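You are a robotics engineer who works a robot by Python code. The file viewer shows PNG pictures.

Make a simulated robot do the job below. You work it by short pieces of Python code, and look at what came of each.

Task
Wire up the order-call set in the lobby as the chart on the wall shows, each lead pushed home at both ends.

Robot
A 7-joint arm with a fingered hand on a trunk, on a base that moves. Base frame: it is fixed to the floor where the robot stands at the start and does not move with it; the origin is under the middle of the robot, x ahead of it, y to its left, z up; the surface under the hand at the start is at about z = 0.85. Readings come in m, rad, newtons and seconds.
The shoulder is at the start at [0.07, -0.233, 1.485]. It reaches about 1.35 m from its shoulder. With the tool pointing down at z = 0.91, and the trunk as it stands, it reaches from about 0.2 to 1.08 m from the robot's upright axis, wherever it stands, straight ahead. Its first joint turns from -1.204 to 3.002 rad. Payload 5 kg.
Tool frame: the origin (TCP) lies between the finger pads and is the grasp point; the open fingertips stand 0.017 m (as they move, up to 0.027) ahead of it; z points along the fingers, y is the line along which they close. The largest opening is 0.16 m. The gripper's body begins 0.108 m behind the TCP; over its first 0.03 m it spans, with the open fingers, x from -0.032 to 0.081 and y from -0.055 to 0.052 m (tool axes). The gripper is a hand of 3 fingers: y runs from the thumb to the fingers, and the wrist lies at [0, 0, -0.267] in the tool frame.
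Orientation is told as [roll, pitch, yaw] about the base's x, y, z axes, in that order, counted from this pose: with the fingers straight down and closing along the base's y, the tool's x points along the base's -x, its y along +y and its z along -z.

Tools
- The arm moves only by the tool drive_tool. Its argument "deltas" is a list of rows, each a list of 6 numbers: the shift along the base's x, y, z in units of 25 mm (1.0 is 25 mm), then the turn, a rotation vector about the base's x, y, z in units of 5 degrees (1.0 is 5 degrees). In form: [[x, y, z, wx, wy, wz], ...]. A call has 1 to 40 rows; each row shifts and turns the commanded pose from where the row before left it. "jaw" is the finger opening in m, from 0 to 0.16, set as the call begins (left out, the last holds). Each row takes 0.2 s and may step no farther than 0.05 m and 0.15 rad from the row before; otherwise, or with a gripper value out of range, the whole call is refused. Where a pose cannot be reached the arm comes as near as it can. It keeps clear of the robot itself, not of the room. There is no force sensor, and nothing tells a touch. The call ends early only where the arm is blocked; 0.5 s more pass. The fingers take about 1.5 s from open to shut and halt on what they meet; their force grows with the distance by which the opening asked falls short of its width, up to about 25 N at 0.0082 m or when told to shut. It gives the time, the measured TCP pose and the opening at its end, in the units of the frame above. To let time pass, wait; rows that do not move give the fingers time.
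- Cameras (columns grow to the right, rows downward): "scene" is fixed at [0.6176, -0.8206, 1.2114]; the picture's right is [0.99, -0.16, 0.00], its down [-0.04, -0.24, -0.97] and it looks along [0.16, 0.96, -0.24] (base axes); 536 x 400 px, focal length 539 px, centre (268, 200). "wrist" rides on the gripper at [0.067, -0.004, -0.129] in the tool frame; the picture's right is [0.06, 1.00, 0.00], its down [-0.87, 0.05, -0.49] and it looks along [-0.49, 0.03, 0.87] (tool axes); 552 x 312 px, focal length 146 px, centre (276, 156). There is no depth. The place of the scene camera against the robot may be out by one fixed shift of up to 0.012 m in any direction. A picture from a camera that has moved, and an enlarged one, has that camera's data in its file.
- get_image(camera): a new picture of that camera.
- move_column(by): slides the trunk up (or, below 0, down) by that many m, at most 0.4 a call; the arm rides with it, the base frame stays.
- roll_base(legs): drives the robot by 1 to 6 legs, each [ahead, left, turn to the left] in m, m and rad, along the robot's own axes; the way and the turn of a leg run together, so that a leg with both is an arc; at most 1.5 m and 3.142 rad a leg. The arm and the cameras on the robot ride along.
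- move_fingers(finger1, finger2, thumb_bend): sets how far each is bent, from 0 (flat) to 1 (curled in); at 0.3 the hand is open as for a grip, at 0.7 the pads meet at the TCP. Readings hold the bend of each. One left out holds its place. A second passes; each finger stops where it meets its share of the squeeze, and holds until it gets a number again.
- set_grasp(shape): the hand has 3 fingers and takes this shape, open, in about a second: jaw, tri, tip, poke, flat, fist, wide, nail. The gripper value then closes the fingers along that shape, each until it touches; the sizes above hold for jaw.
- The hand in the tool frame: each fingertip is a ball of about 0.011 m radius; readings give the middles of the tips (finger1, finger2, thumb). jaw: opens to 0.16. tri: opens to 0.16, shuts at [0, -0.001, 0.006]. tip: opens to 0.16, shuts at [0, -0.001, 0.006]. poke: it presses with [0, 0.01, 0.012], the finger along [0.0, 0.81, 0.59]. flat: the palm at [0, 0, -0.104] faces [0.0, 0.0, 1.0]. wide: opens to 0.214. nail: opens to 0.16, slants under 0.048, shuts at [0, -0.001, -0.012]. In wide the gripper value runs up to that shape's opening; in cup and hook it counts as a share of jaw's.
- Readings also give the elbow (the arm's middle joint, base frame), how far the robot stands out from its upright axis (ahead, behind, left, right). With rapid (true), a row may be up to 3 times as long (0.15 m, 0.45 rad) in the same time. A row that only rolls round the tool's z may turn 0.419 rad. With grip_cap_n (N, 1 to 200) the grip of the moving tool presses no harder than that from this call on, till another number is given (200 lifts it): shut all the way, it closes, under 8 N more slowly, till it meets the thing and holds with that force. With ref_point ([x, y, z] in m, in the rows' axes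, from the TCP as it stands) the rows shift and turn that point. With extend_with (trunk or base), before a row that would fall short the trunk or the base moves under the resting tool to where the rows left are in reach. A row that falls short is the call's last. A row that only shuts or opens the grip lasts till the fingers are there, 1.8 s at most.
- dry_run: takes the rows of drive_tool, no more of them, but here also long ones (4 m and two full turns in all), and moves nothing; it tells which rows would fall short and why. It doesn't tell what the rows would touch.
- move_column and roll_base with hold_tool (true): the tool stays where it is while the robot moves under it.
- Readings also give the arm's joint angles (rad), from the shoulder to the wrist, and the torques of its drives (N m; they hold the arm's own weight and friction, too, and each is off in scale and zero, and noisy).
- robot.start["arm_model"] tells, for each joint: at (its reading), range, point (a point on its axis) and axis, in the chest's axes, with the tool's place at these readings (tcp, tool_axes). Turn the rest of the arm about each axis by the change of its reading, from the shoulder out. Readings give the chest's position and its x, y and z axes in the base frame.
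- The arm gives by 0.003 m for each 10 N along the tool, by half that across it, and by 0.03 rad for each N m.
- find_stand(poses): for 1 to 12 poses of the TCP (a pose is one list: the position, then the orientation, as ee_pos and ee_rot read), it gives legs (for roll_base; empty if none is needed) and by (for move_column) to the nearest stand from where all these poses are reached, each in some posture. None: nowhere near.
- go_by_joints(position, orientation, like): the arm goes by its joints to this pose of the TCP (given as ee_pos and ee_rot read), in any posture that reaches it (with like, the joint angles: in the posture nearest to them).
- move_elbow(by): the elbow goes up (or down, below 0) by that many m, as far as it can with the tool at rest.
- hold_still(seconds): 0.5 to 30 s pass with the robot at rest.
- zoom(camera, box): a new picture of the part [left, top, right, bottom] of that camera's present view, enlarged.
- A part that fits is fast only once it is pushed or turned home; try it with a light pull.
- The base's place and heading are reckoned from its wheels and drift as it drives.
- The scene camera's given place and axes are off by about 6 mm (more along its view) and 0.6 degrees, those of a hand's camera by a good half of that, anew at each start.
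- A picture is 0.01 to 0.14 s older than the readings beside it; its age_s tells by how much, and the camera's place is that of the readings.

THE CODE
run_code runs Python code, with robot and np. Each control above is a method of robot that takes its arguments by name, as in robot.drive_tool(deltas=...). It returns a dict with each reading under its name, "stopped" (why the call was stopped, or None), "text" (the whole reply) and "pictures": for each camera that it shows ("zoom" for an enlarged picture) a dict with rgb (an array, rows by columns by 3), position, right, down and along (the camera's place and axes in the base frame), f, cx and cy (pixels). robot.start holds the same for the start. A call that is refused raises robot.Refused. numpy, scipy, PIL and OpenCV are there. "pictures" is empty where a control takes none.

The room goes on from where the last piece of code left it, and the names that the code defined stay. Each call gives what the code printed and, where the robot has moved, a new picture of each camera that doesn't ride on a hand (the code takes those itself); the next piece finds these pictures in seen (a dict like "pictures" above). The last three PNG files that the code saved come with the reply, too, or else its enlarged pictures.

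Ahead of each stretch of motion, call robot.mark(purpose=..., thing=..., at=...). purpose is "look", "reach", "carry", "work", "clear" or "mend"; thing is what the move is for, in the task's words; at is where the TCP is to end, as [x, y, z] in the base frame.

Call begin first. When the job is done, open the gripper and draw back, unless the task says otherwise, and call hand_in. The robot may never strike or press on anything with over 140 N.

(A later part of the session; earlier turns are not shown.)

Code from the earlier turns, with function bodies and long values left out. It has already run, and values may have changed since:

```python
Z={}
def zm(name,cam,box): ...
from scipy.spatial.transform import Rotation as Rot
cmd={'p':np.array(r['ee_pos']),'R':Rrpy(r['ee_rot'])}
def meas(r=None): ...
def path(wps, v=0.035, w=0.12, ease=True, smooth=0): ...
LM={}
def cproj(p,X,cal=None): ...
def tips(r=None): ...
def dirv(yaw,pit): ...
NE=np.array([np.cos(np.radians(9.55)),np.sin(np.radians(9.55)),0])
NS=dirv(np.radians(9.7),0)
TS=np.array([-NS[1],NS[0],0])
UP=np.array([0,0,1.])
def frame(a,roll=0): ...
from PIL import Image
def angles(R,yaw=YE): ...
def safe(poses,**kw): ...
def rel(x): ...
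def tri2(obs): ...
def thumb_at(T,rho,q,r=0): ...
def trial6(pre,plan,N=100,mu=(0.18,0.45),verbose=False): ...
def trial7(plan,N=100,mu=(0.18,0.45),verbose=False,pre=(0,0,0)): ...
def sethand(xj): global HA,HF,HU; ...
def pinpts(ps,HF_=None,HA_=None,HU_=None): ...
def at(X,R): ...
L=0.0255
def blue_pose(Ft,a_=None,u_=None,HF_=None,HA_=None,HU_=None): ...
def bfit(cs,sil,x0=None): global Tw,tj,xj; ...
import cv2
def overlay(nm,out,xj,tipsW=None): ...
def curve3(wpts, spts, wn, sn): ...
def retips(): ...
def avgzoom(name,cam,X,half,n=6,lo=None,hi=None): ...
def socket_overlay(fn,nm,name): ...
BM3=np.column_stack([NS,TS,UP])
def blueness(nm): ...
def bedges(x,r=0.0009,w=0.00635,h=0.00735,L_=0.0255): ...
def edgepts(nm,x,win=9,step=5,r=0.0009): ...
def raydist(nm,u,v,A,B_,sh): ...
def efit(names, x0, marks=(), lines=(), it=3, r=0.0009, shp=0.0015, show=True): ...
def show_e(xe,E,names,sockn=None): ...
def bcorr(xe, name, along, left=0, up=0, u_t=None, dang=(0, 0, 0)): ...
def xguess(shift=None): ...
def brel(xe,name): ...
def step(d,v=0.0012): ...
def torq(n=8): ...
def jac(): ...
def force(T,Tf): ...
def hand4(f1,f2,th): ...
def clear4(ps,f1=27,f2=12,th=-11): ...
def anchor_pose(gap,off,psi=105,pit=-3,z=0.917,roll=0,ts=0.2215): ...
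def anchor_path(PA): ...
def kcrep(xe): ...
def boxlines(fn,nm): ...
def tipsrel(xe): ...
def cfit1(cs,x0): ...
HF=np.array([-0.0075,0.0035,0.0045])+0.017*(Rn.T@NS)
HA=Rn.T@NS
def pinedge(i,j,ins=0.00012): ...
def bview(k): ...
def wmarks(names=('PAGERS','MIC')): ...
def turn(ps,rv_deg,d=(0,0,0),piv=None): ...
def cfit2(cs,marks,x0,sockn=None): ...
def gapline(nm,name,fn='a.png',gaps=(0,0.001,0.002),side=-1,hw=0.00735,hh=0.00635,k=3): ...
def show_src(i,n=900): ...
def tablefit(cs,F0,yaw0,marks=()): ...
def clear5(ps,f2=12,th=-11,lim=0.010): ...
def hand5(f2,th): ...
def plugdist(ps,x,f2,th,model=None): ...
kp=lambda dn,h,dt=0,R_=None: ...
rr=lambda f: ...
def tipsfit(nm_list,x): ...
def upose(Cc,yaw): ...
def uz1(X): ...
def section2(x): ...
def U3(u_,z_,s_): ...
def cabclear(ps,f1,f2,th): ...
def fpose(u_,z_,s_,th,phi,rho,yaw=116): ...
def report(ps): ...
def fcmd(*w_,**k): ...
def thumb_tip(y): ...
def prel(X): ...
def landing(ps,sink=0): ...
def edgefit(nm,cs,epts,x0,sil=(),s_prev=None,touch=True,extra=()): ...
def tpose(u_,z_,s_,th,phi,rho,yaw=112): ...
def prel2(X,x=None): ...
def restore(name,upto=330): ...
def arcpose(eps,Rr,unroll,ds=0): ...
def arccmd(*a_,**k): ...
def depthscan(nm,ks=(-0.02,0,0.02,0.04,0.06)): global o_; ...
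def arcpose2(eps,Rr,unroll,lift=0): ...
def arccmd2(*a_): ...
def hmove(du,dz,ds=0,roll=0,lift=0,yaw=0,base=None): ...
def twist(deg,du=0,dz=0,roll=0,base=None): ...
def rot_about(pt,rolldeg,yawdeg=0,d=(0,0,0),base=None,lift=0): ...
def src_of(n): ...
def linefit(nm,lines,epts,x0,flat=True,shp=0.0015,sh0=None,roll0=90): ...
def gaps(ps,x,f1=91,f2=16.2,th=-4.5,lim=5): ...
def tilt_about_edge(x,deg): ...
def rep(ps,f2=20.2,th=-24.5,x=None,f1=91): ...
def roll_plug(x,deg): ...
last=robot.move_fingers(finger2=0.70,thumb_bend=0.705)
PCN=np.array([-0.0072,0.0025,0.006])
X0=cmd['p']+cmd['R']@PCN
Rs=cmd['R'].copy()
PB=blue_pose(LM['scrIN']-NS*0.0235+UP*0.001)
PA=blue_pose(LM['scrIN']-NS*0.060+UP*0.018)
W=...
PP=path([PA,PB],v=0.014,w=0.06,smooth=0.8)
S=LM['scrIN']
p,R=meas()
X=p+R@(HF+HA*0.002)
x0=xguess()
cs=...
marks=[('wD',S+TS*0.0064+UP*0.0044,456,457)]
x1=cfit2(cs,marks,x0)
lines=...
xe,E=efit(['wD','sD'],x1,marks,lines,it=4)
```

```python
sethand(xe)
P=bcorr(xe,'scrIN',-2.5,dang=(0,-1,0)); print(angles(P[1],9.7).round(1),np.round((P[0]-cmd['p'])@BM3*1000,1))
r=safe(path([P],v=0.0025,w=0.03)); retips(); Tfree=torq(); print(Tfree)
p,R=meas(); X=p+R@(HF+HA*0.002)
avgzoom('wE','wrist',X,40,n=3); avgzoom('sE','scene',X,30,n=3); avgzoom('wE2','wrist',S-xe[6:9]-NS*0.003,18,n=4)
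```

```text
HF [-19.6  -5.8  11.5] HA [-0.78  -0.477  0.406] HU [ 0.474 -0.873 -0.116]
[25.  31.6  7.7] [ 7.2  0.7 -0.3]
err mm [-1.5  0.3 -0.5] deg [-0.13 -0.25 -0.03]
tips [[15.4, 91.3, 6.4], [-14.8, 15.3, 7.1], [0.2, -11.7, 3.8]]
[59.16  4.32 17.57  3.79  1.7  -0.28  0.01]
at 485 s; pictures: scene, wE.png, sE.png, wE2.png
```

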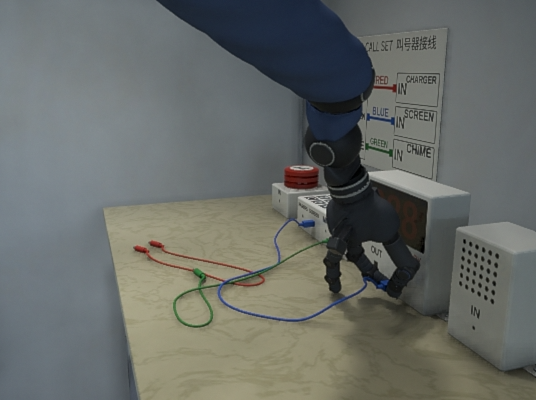

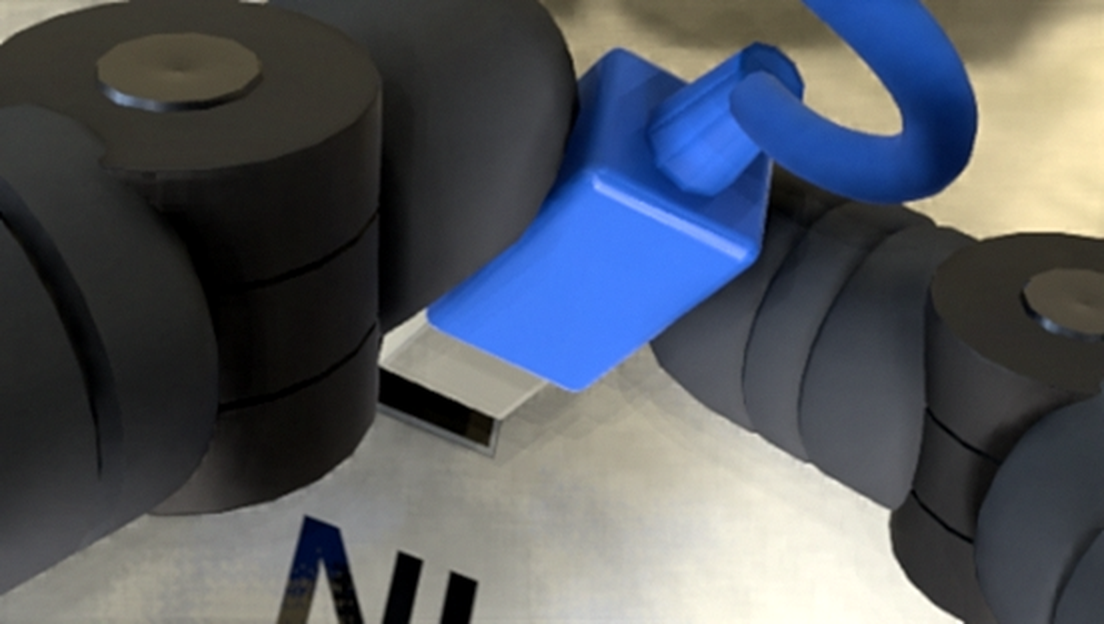

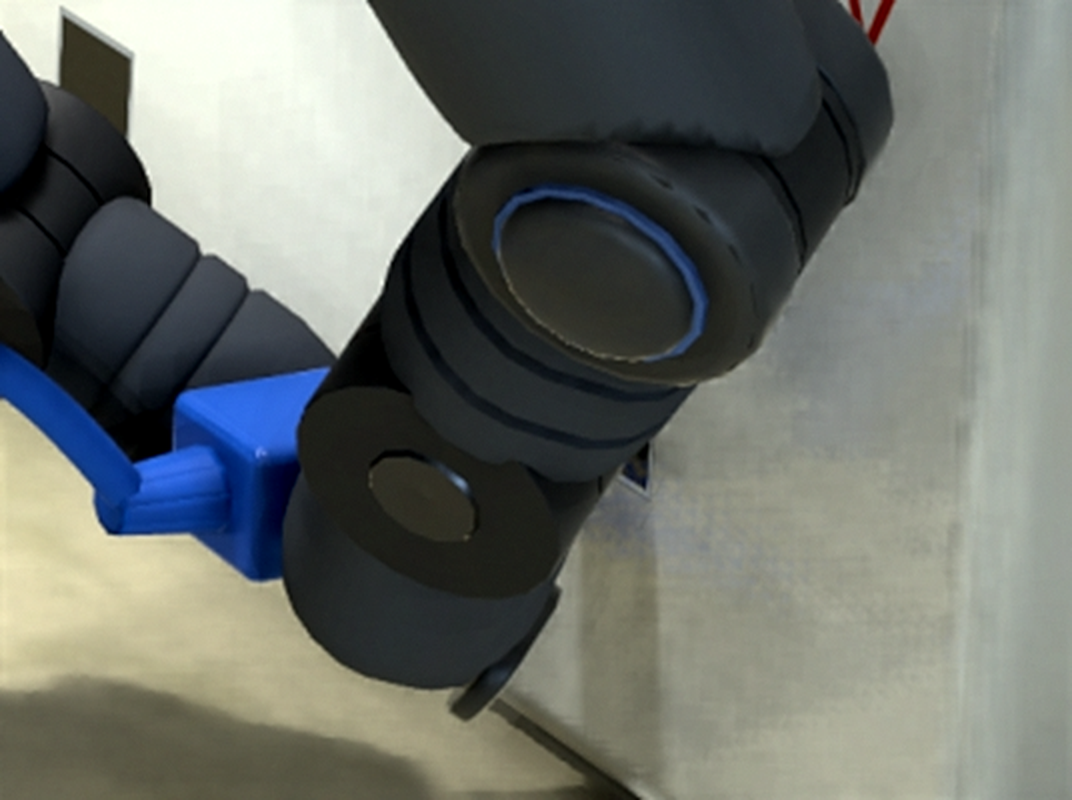

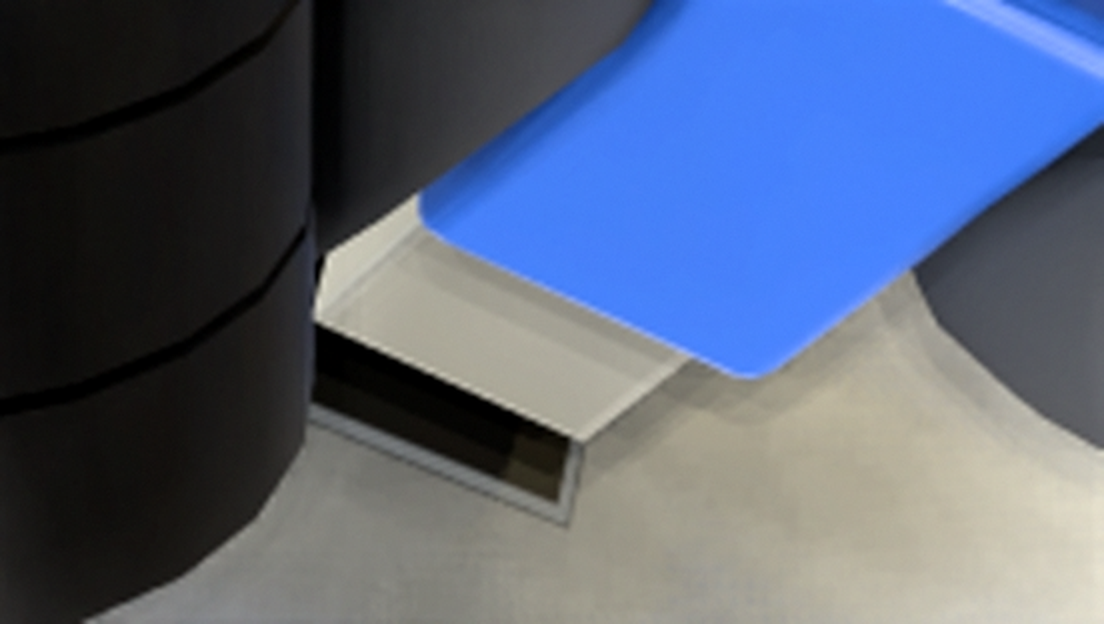

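```python
def pintip(i,ln=0.0125): return lambda F,a,n,u:(F+a*ln+n*i*0.004+u*0.006,F+a*ln+n*i*0.004-u*0.006)
marks=[('wE2',S+TS*0.0064+UP*0.0044,557,503)]
lines=[('wE2',pinedge(1,-1),586,440),('wE2',pinedge(1,-1),688,359),('wE2',pinedge(1,1),322,313),('wE2',pinedge(1,1),415,228)]
x0=xguess(); xe,E=efit(['wE','sE'],x0,marks,lines,it=4); brel(xe,'scrIN'); show_e(xe,E,['wE2','sE'],'scrIN'); tipsrel(xe)
a_=dirv(xe[3],xe[4]); n_,u_=frame(a_,xe[5])
for ln in(0.011,0.0115,0.012,0.0125): print(ln,[cproj(Z['wE2'],xe[:3]+a_*ln+n_*0.004+u_*j*0.006-xe[6:9]).round(0).tolist() for j in(-1,1)])
```

```text
n 178 rms 0.29 ang [10.   0.7 91.3] +- [0.3 0.3 0.5] shift [-0.8  0.4 -0.3]
{('wE', (1, -1, 1), (1, -1, -1)): (16, -0.0), ('wE', (1, -1, -1), (1, 1, -1)): (18, 0.3), ('wE', (1, 1, -1), (0, 1, -1)): (42, -0.3), ('wE', (0, 1, -1), (0, 1, 1)): (31, 0.0), ('wE', (0, 1, 1), (0, -1, 1)): (2, -0.3), ('wE', (0, -1, 1), (1, -1, 1)): (9, -0.4), ('sE', (1, -1, 1), (1, -1, -1)): (17, -0.3), ('sE', (1, -1, -1), (1, 1, -1)): (9, 0.0), ('sE', (1, 1, -1), (0, 1, -1)): (29, 0.1), ('sE', (0, -1, 1), (1, -1, 1)): (5, -0.1)} [-0.5 -0.  -0.7 -0.3  0.2 -1.3 -0.5  0.2 -0.2]
tip rel [-2.77 -0.37 -0.48] front [-15.27  -0.43  -0.63] yaw err 0.3
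f1 n/u/s [-21.4 -68.6  76.2]
f2 n/u/s [ -0.4 -16.7  16.6]
th n/u/s [-0.2 14.4 16.9]
0.011 [[595.0, 436.0], [316.0, 314.0]]
0.0115 [[589.0, 441.0], [310.0, 319.0]]
0.012 [[582.0, 446.0], [304.0, 324.0]]
0.0125 [[576.0, 451.0], [299.0, 329.0]]
at 485 s; pictures: a.png, b.png
```

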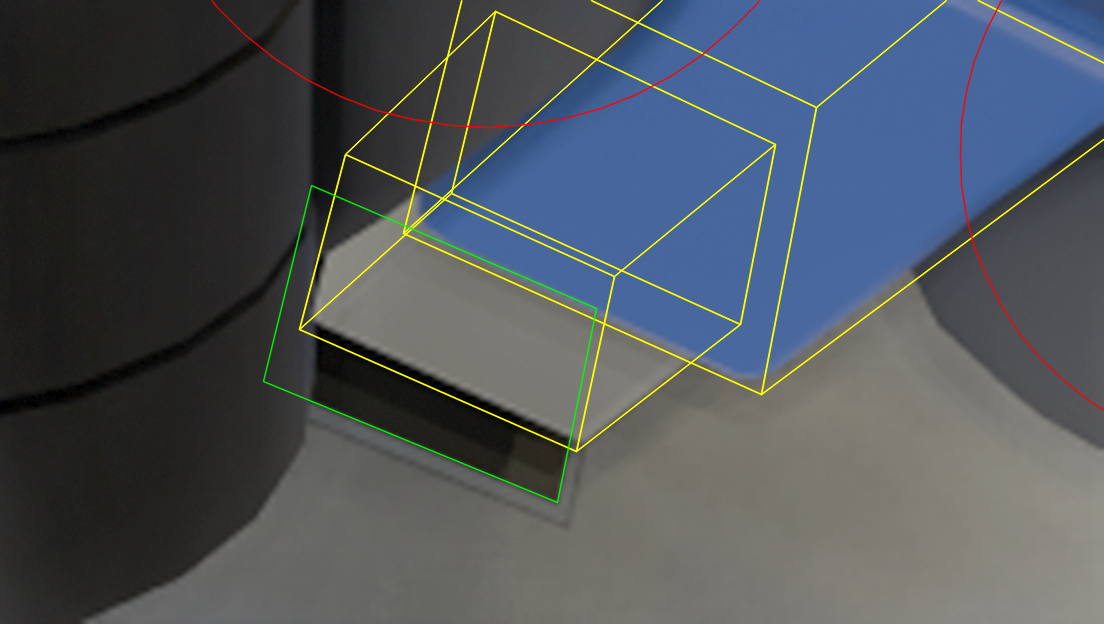

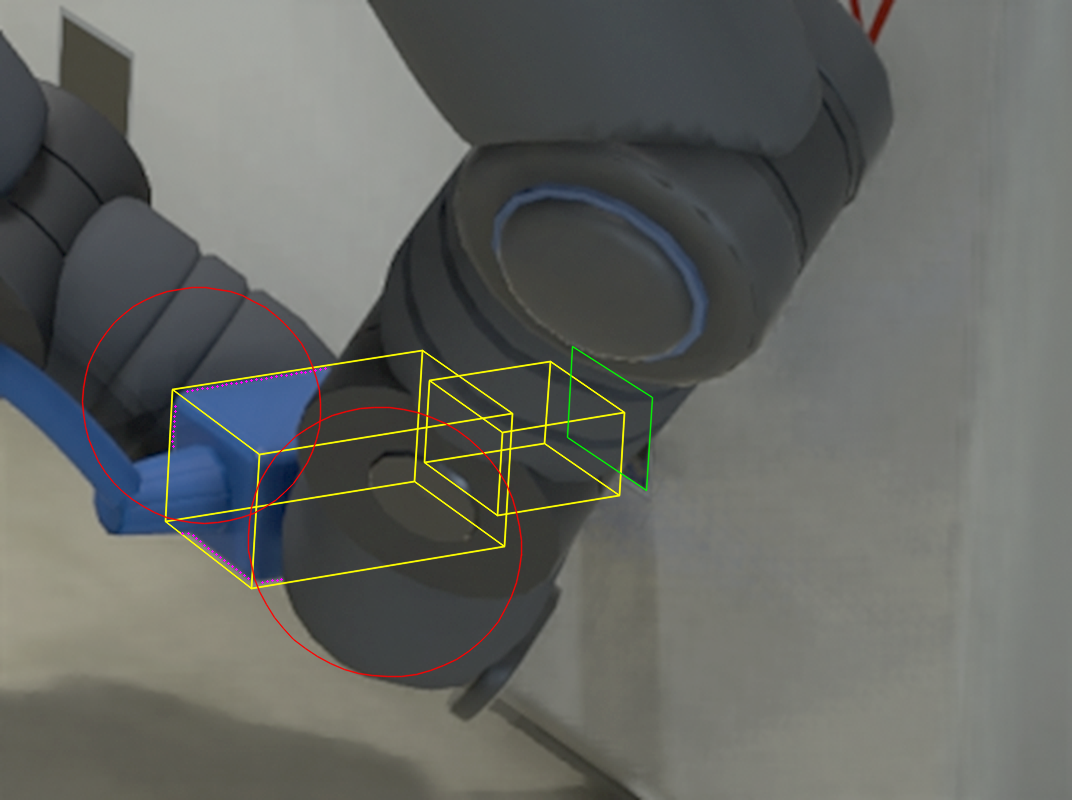

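```python
sethand(xe)
P1=step((1.2,0.4,0.55)); P2=step((5.7,0.4,0.6))
robot.mark(purpose='work',thing='blue lead plug into screen IN',at=[float(v) for v in step((14,0.4,0.6))[0]])
r=safe(path([P1,P2],v=0.0013)); J=jac(); print(np.round(last['fingertips'],4),torq(),force(torq(),Tfree))
p,R=meas(); X=p+R@(HF+HA*0.002)
avgzoom('wF','wrist',X,40,n=2); avgzoom('sF','scene',X,30,n=2); avgzoom('wF2','wrist',S-xe[6:9]-NS*0.003,18,n=3)
```

```text
HF [-20.   -7.1  12.1] HA [-0.778 -0.471  0.416] HU [ 0.477 -0.874 -0.096]
err mm [-1.  -0.4 -0.5] deg [-0.13 -0.25 -0.03]
[[ 0.0152  0.0905  0.0054]
 [-0.0151  0.0152  0.0072]
 [-0.0001 -0.0125  0.0038]] [58.91  2.51 17.66  0.21  2.46 -0.73  0.05] (array([ 6. ,  0.6, -4.8]), array([1.3, 0.7, 1.8]))
at 487 s; pictures: scene, wF.png, sF.png, wF2.png
```

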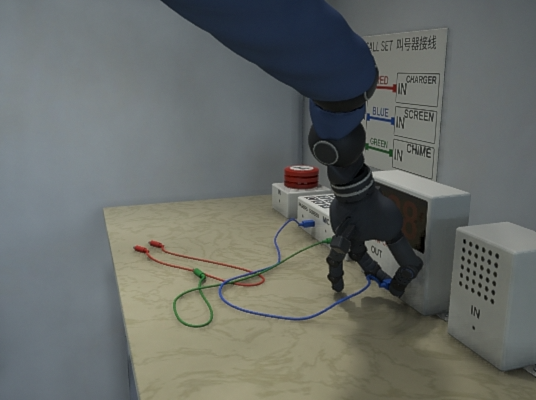

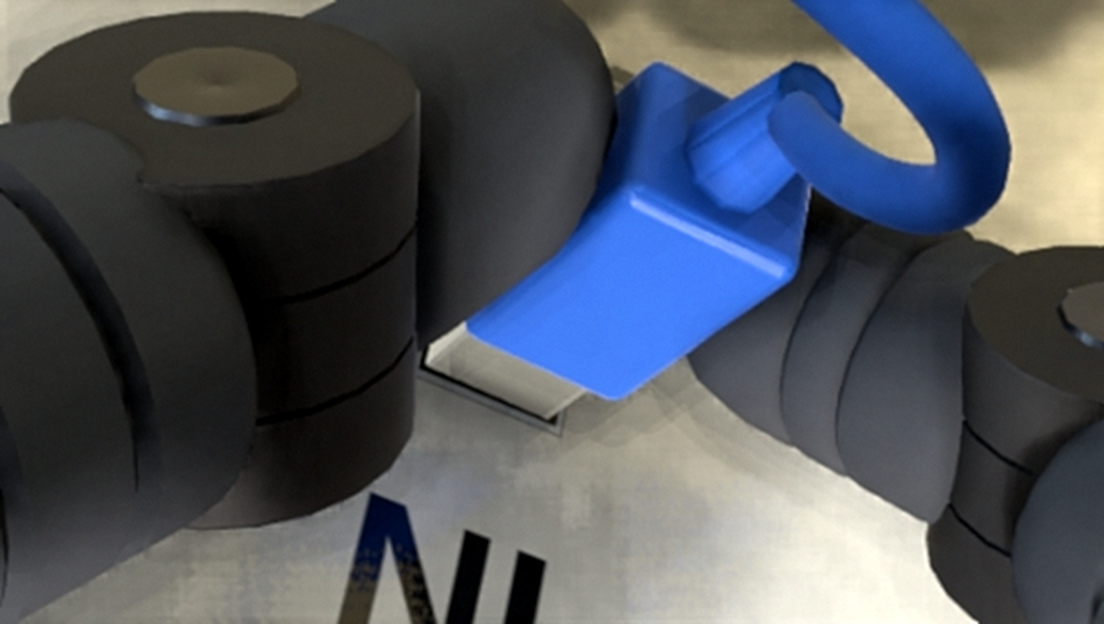

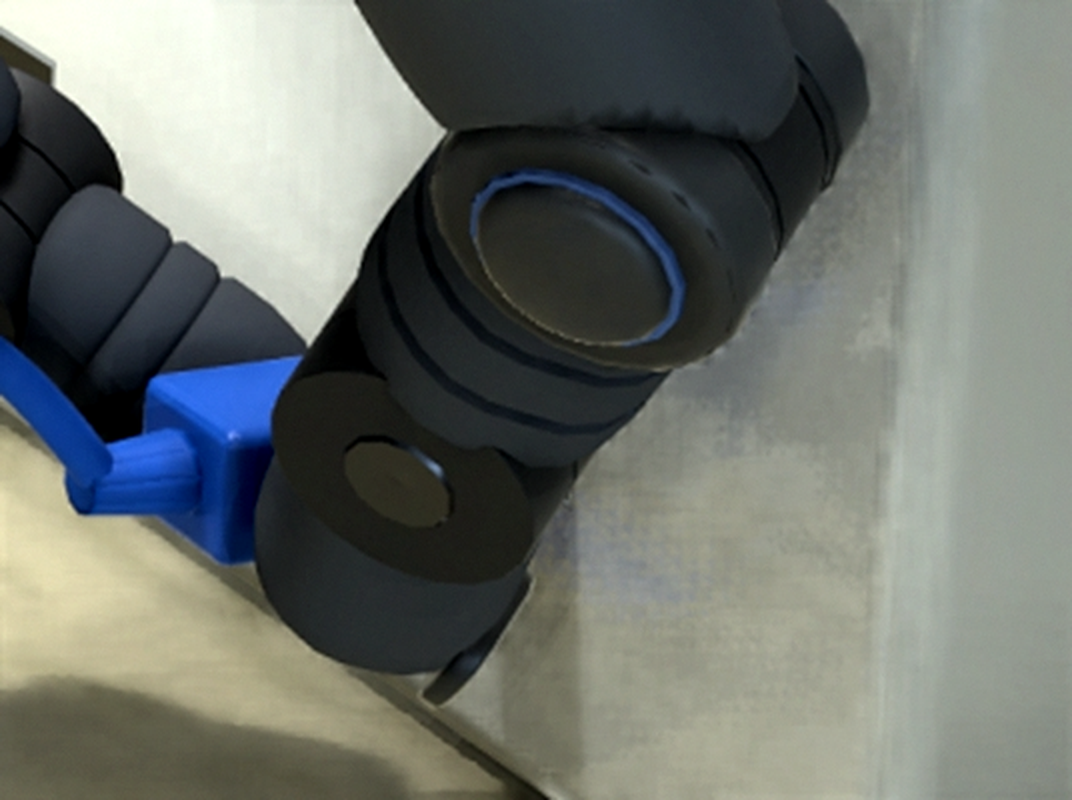

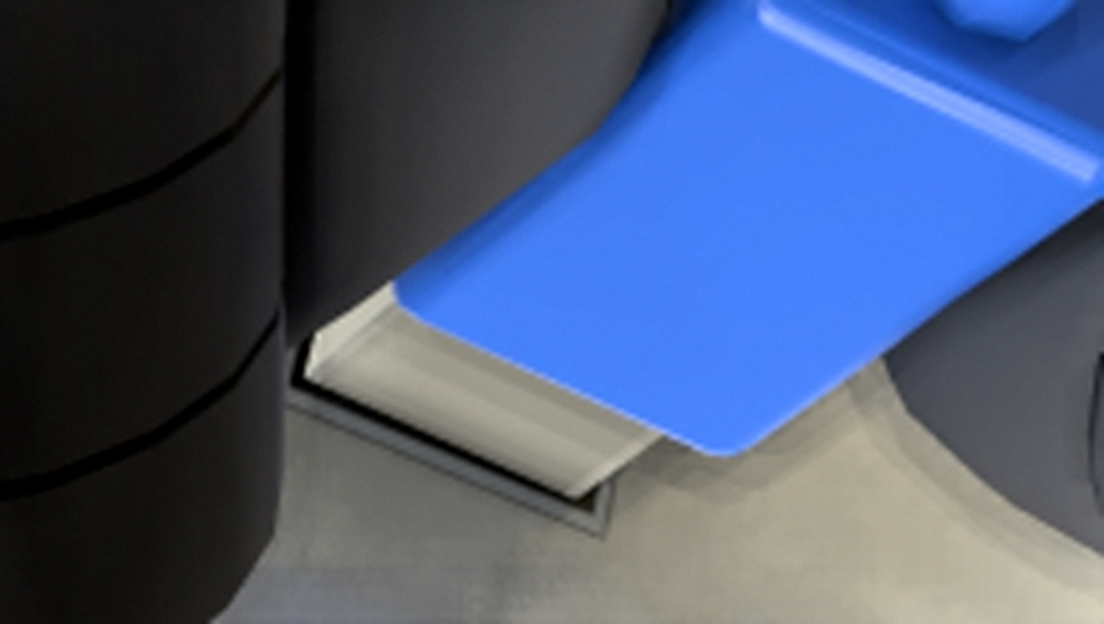

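```python
PP=[step((4.5,0,0)),step((9.5,0,0))]
r=safe(PP); J=jac(); print(np.round(last['fingertips'],4),torq(),force(torq(),Tfree))
p,R=meas(); X=p+R@(HF+HA*0.000)
avgzoom('wG','wrist',X,40,n=2); avgzoom('sG','scene',X,30,n=2); avgzoom('wG2','wrist',S-xe[6:9]-NS*0.003,18,n=3)
```

```text
err mm [-2.5 -0.4  0.4] deg [-0.13 -0.18  0.11]
[[ 0.0152  0.0905  0.0054]
 [-0.0147  0.014   0.0083]
 [-0.0006 -0.0156  0.0064]] [59.07  4.25 19.78  0.98  2.66 -1.08  0.08] (array([ 5.5, -0.3, -1.6]), array([1.3, 0.7, 1.7]))
at 488 s; pictures: scene, wG.png, sG.png, wG2.png
```

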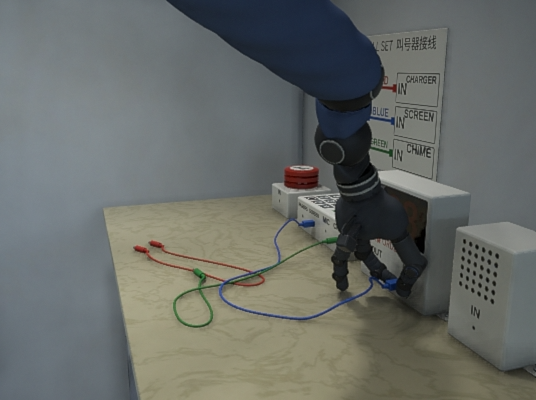

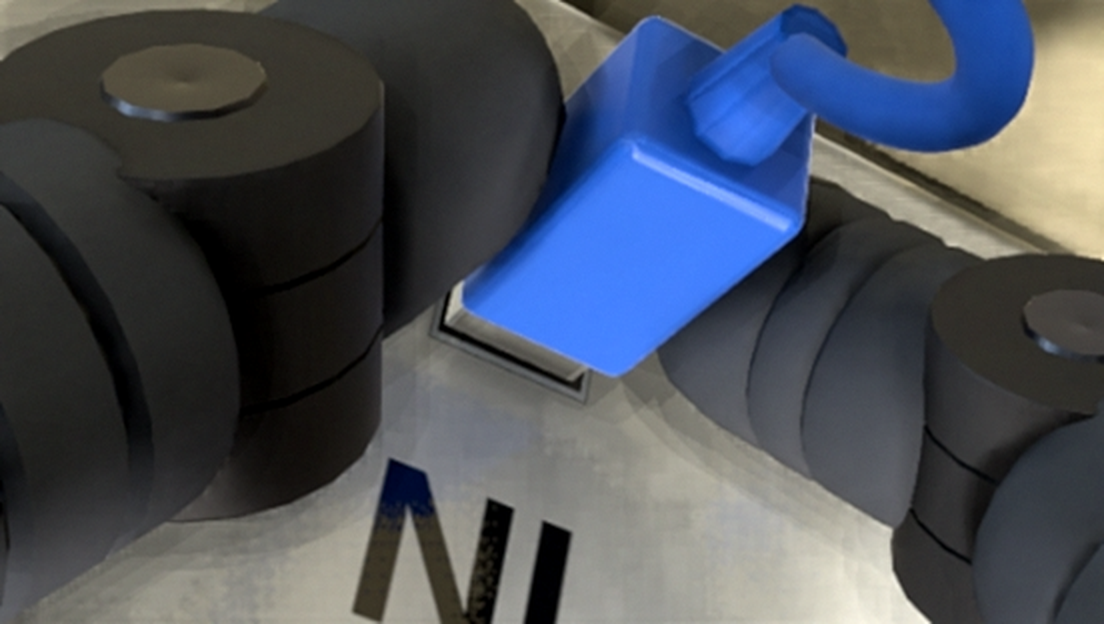

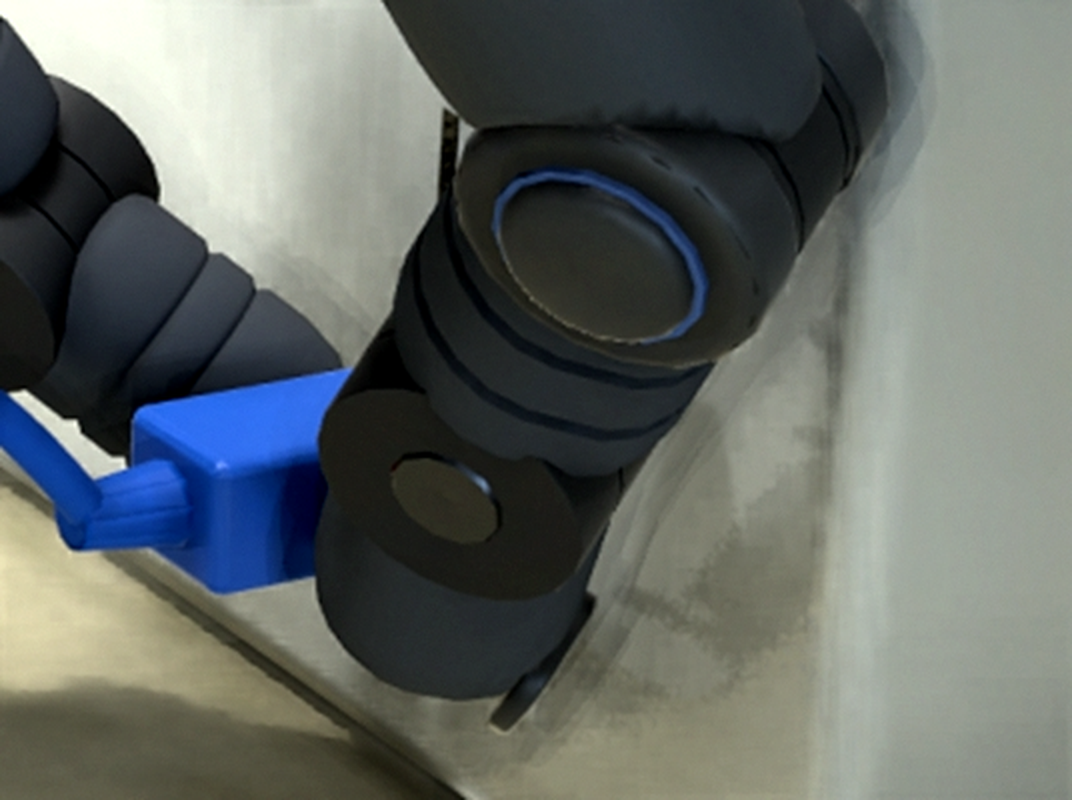

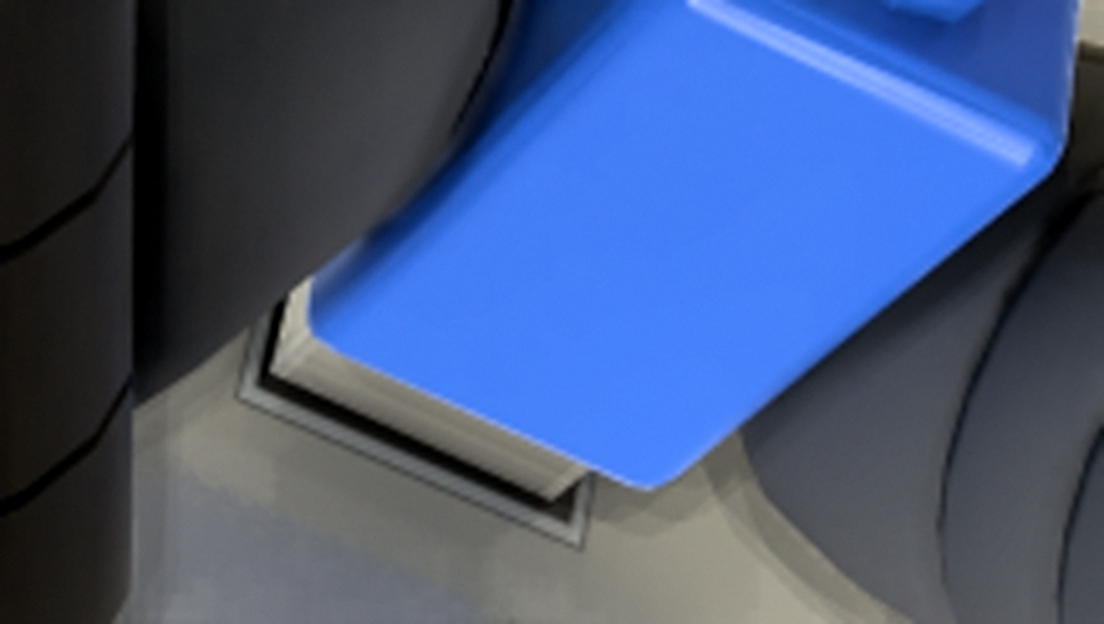

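```python
x0=xe.copy(); x0[:3]=S-NS*0.0075; x0[3:6]=np.radians([9.7,3,90])
cs=[('wG',L,1,1,630,142),('wG',L,1,-1,801,224),('wG',0,1,1,464,304),('wG',0,1,-1,612,376),('wG',L,-1,1,653,17),('sG',L,1,-1,135,411),('sG',L,1,1,220,470),('sG',L,-1,1,219,592)]
marks=[('wG2',S+TS*0.0064+UP*0.0044,570,522),('wG2',S-TS*0.0064+UP*0.0044,259,386)]
x1=cfit2(cs,marks,x0)
lines=[('wG2',pinedge(1,-1),556,498),('wG2',pinedge(1,-1),587,473)]
xe,E=efit(['wG','sG'],x1,marks,lines,it=4,show=False); brel(xe,'scrIN'); show_e(xe,E,['wG','sG'],'scrIN'); tipsrel(xe)
p,R=meas(); print(clear4((p+xe[6:9],R),91,14,-15.6)); print(np.round((tips()+xe[6:9]-S)@BM3*1000,1))
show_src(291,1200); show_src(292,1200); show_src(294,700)
```

```text
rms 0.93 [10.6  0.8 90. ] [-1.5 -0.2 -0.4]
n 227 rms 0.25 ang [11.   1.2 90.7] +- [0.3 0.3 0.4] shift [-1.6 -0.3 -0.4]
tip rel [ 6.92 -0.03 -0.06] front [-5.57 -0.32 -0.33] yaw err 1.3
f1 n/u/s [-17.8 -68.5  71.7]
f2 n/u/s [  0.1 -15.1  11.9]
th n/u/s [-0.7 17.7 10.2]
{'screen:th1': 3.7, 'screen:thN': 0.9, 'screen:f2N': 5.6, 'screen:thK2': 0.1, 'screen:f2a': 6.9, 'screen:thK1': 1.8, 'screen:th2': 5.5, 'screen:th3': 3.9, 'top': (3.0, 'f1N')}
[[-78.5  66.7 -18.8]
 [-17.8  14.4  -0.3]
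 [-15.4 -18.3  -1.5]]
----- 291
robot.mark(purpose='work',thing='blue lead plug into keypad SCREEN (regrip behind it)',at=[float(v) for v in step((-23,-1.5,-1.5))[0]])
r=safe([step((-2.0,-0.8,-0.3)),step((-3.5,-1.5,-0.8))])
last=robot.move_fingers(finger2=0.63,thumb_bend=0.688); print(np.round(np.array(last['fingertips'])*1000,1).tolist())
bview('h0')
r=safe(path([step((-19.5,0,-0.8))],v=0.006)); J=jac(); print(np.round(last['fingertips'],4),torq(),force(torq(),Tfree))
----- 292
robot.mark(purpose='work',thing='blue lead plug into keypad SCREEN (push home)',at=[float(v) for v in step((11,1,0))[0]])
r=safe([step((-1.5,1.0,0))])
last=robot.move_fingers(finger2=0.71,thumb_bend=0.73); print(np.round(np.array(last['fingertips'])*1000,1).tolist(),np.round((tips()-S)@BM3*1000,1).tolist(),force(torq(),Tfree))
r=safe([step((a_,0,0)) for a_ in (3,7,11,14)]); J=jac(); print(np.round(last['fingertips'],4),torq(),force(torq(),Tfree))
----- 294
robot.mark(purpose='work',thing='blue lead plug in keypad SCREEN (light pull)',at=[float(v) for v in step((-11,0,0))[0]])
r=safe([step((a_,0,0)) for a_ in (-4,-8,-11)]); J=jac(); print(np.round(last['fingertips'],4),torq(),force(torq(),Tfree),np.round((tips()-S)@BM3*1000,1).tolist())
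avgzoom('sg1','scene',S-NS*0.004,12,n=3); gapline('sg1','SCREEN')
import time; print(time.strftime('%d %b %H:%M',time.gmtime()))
at 488 s; pictures: a.png, b.png
```

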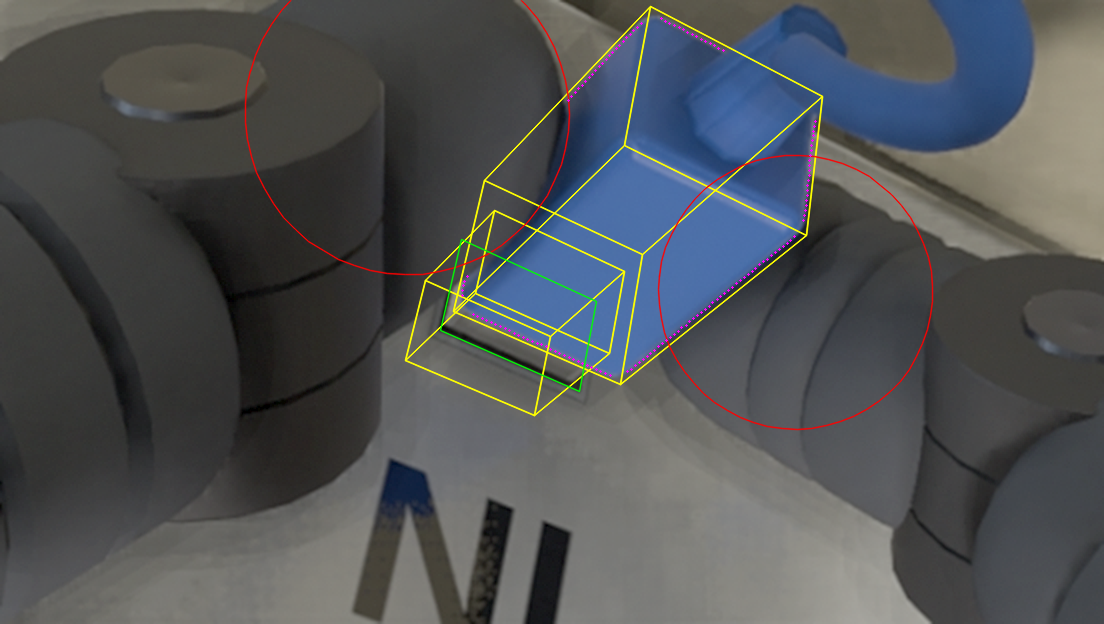

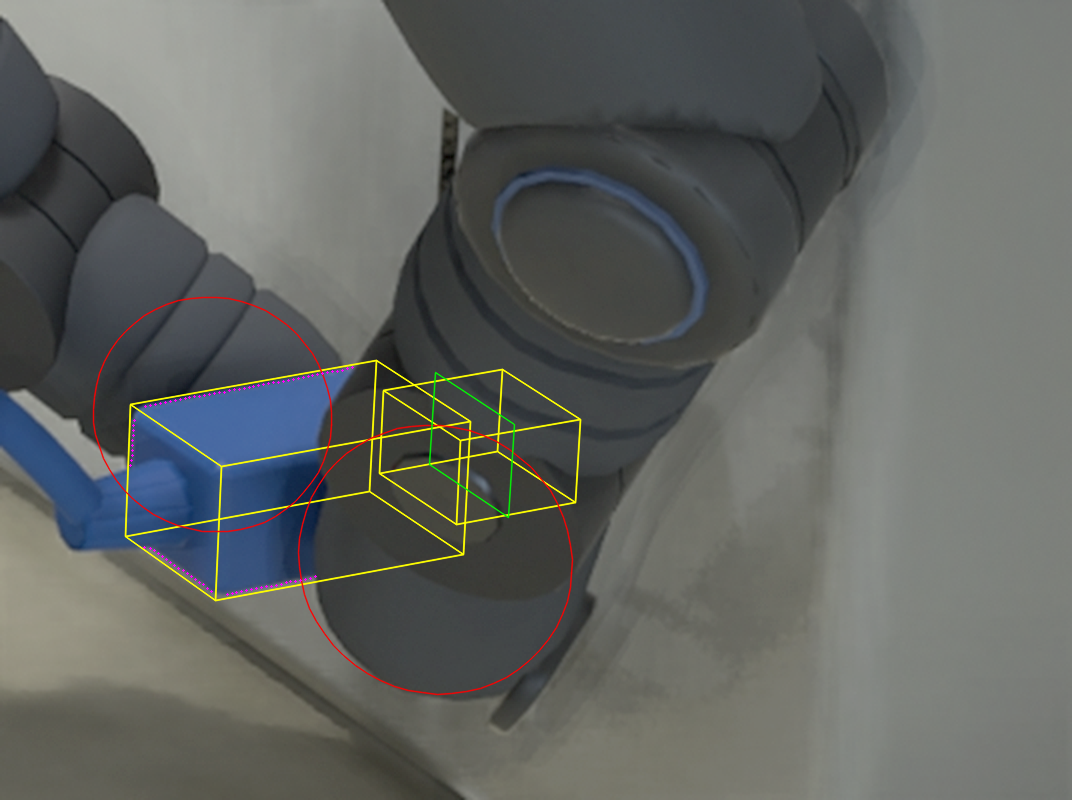

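```python
p,R=meas(); dv=p+xe[6:9]-cmd['p']
for dyaw in(0,4,7):
    Rn=Rot.from_rotvec(UP*np.radians(dyaw)).as_matrix()@cmd['R']
    f=Rn@np.array([-0.0148,0.012,0.006]); t=Rn@np.array([0,-0.0085,0.003])
    print(dyaw,np.round((f-t)@BM3*1000,1))
Rn=Rot.from_rotvec(UP*np.radians(4)).as_matrix()@cmd['R']
mid=(np.array([-0.0148,0.012,0.006])+np.array([0,-0.0085,0.003]))/2
PR=(S-NS*0.0425-UP*0.0002-Rn@mid-dv,Rn); print(np.round((PR[0]-cmd['p'])@BM3*1000,1),clear4((PR[0]+dv,Rn),91,24,-21),clear4((PR[0]+dv+NS*0.009,Rn),91,12,-8.5))
xh=xe.copy()
for f in np.linspace(0,1,6):
    ps=(cmd['p']+dv+(PR[0]-cmd['p'])*f,Rot.from_rotvec(UP*np.radians(4*f)).as_matrix()@cmd['R']); print(round(f,1),plugdist(ps,xh,22.5,-20))
```

```text
0 [ 3.  25.2  1.5]
4 [ 1.2 25.4  1.5]
7 [-0.1 25.4  1.5]
[-22.9  -0.3  -1.5] {'top': (1.9, 'f1N')} {'top': (1.9, 'f1N')}
0.0 {'body:f2a': 4.6, 'body:th1': 3.1, 'boot:f1a': 3.4, 'boot:f1N': 4.3}
0.2 {'body:f2a': 4.7, 'body:th1': 2.9}
0.4 {'body:f2a': 4.8, 'body:th1': 2.7}
0.6 {'body:f2a': 6.0, 'body:th1': 2.5}
0.8 {'body:th1': 2.3}
1.0 {'body:th1': 3.2}
at 488 s; pictures: none, as the robot has not moved
```

```python
Rn=Rot.from_rotvec(TS*np.radians(4)).as_matrix()@Rot.from_rotvec(UP*np.radians(4)).as_matrix()@cmd['R']; print(angles(Rn,9.7).round(1))
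dv=np.array([-0.0022,-0.0005,-0.0005])
PR=(S-NS*0.0430-UP*0.0002-Rn@mid-dv,Rn); print(clear4((PR[0]+dv,Rn),91,24,-21))
robot.mark(purpose='work',thing='blue lead plug into screen IN (regrip behind it)',at=[float(v) for v in PR[0]])
r=safe([step((-1.5,0,0)),step((-2.5,0,-0.2))])
last=robot.move_fingers(finger2=0.645,thumb_bend=0.662); print(np.round(np.array(last['fingertips'])*1000,1).tolist())
r=safe(path([PR],v=0.006,w=0.04)); J=jac(); Tfree=torq(); print(np.round((tips()+xe[6:9]-S)@BM3*1000,1))
avgzoom('wH','wrist',S-NS*0.025,44,n=2); avgzoom('sH','scene',S-NS*0.025,30,n=2)
```

```text
[20.4 35.2  9.3]
{'top': (6.9, 'f1N')}
err mm [ 0.7  1.  -1. ] deg [-0.09 -0.22  0.06]
[[15.2, 90.5, 5.4], [-14.1, 22.8, 6.5], [0.3, -19.7, 5.2]]
err mm [-0.1 -0.5 -0.7] deg [-0.05 -0.46 -0.12]
[[-107.2   62.5  -16.6]
 [ -46.5   21.4   -1.5]
 [ -36.1  -22.4   -1.8]]
at 491 s; pictures: scene, wH.png, sH.png
```

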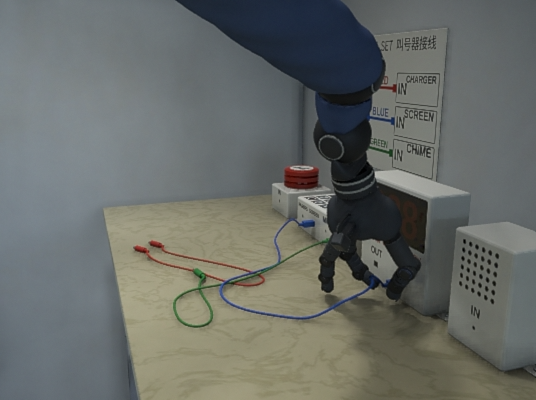

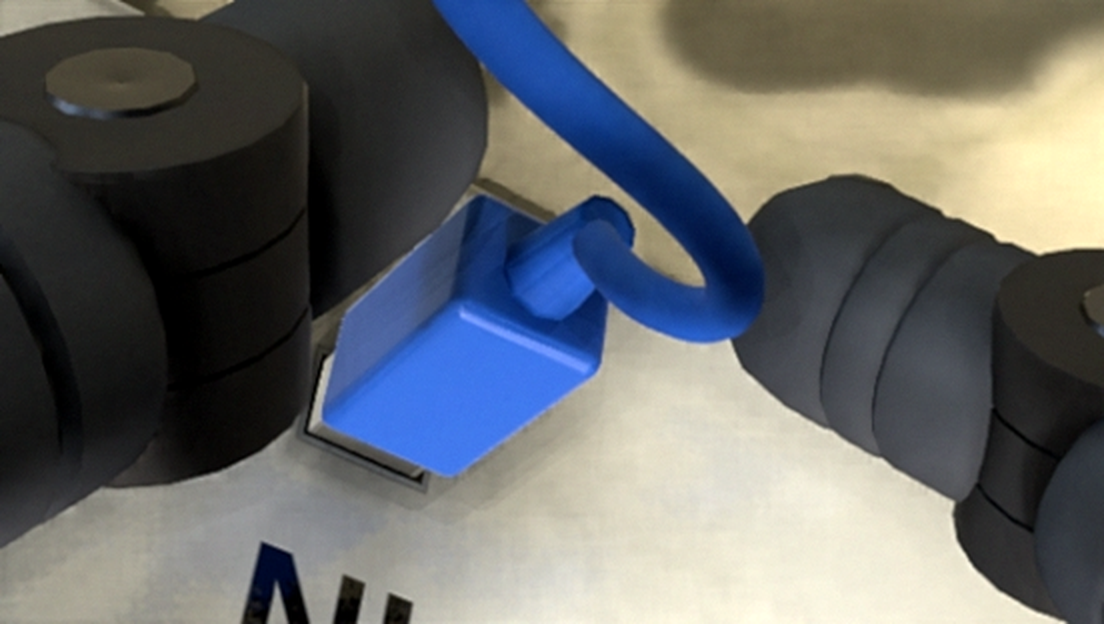

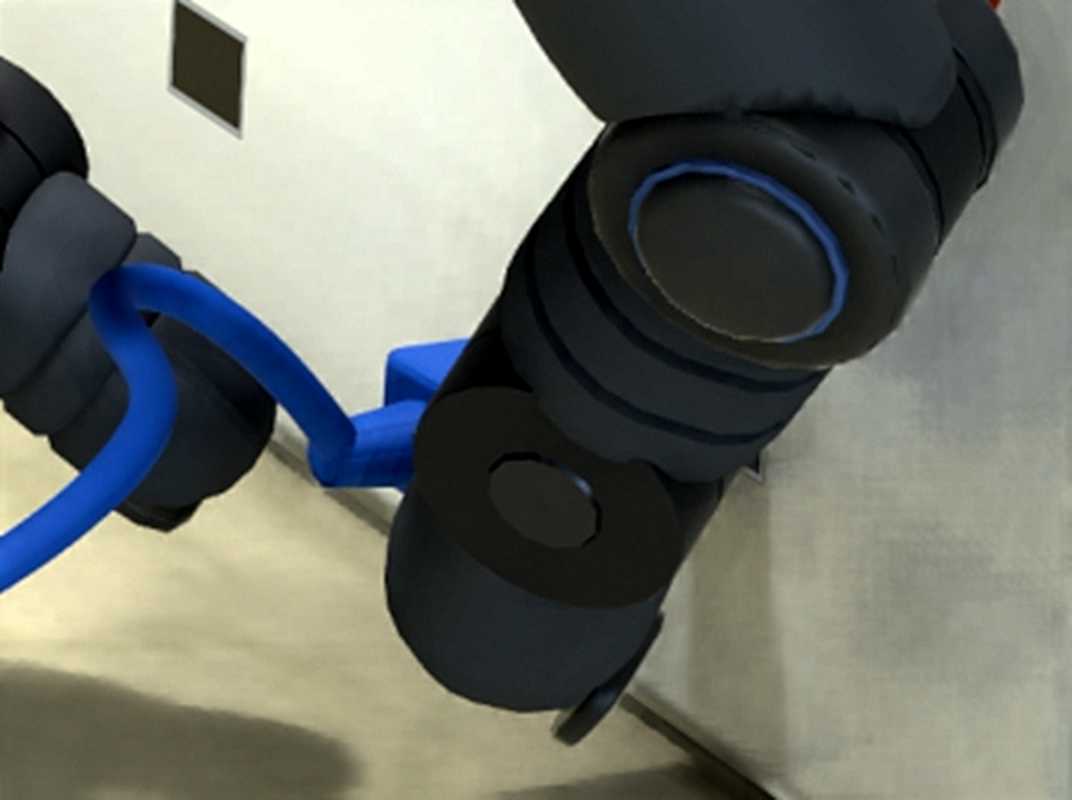

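```python
robot.mark(purpose='work',thing='blue lead plug into screen IN (push home)',at=[float(v) for v in step((12,0.4,1))[0]])
r=safe([step((-1.2,0.4,1.0))])
last=robot.move_fingers(finger2=0.71,thumb_bend=0.728); print(np.round(np.array(last['fingertips'])*1000,1).tolist(),np.round((tips()+xe[6:9]-S)@BM3*1000,1).tolist(),force(torq(),Tfree))
r=safe([step((a_,0,0)) for a_ in (3,7,11,14)]); J=jac(); print(np.round(last['fingertips'],4),torq(),force(torq(),Tfree),np.round((tips()+xe[6:9]-S)@BM3*1000,1).tolist())
avgzoom('wI','wrist',S-NS*0.012-xe[6:9],30,n=3); avgzoom('sI','scene',S-NS*0.012,22,n=3)
```

```text
err mm [-0.9 -0.1  0. ] deg [-0.05 -0.46 -0.12]
[[15.2, 90.5, 5.4], [-15.7, 9.5, 6.9], [0.5, -9.0, 3.8]] [[-110.4, 63.6, -15.9], [-42.6, 12.1, 0.3], [-46.1, -12.4, -1.6]] (array([ 3.8,  0.8, -2.4]), array([1.2, 0.7, 1.7]))
err mm [-4.1 -1.6 -1.1] deg [-0.21 -0.14  0.21]
[[ 0.0152  0.0905  0.0054]
 [-0.0151  0.0117  0.0041]
 [ 0.0001 -0.0083  0.002 ]] [68.74  4.17 24.04 -0.59  5.38 -2.14  0.41] (array([11.7,  1.1,  3.5]), array([1.1, 0.7, 1.7])) [[-99.0, 62.2, -15.8], [-33.6, 12.0, 2.4], [-35.0, -13.0, 0.0]]
at 494 s; pictures: scene, wI.png, sI.png
```

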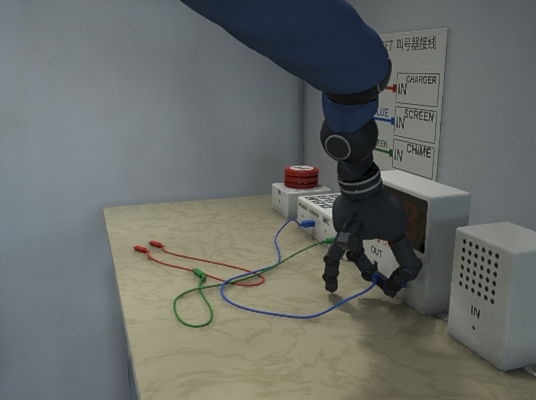

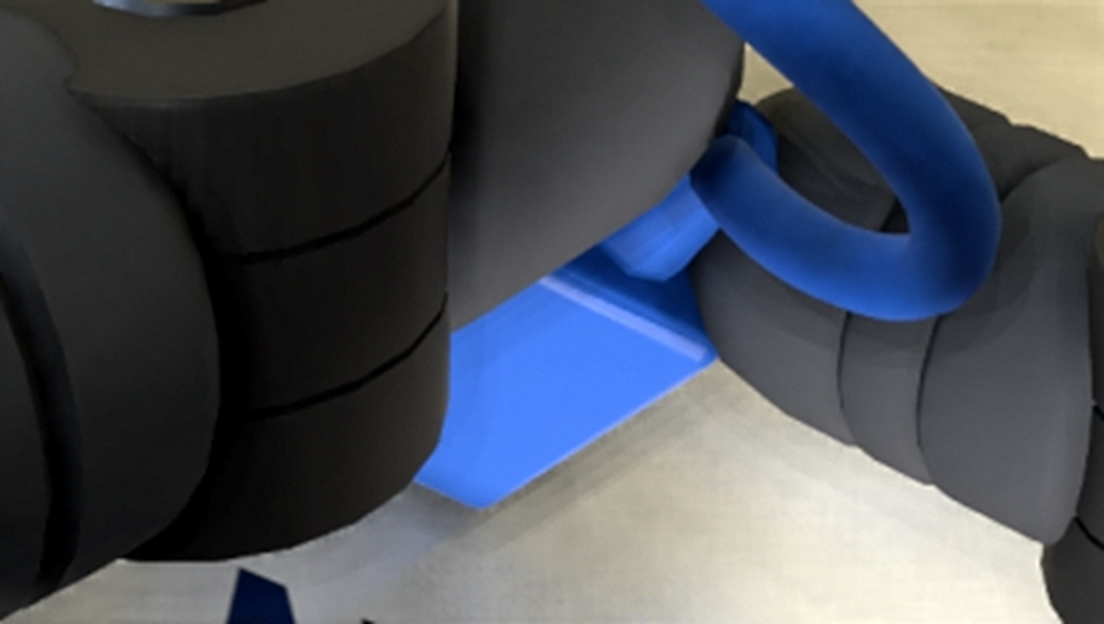

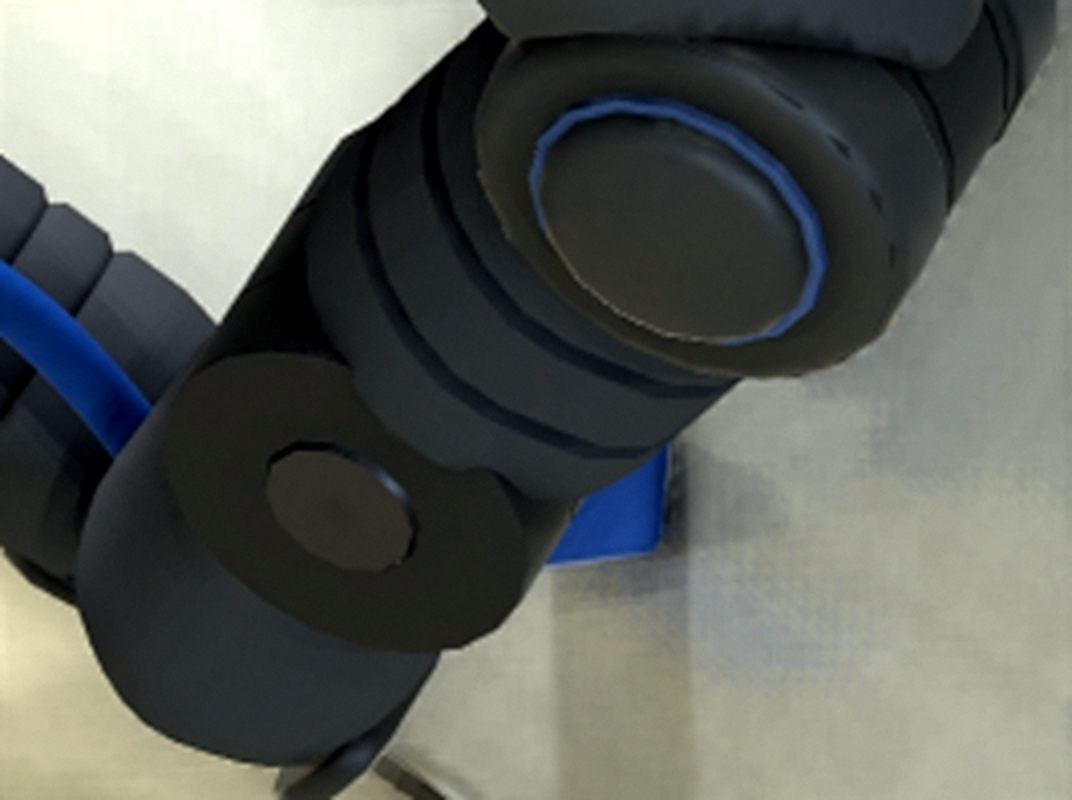

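```python
avgzoom('sg1','scene',S-NS*0.002-TS*0.005,12,n=4); 
def gapline2(nm,name,fn='a.png',gaps=(0,0.001,0.002),hw=0.00735,hh=0.00635):
    A=np.asarray(Z[nm]['rgb']).astype(float); A=np.clip((A-10)/(np.percentile(A,99)-10),0,1)**0.8*255
    im=np.array(Image.fromarray(A.astype(np.uint8)).resize((A.shape[1]*2,A.shape[0]*2),Image.LANCZOS))
    for g,col in zip(gaps,((0,255,0),(255,255,0),(255,0,0))):
        P=np.array([cproj(Z[nm],LM[name]-NS*g+TS*i*(hw-0.0003)+UP*j*(hh-0.0003)) for i,j in((1,1),(-1,1),(-1,-1))])
        cv2.polylines(im,[np.round(P).astype(np.int32)],False,col,1,cv2.LINE_AA)
    Image.fromarray(im).save(fn)
gapline2('sg1','scrIN')
```

```text
at 494 s; pictures: sg1.png, a.png
```

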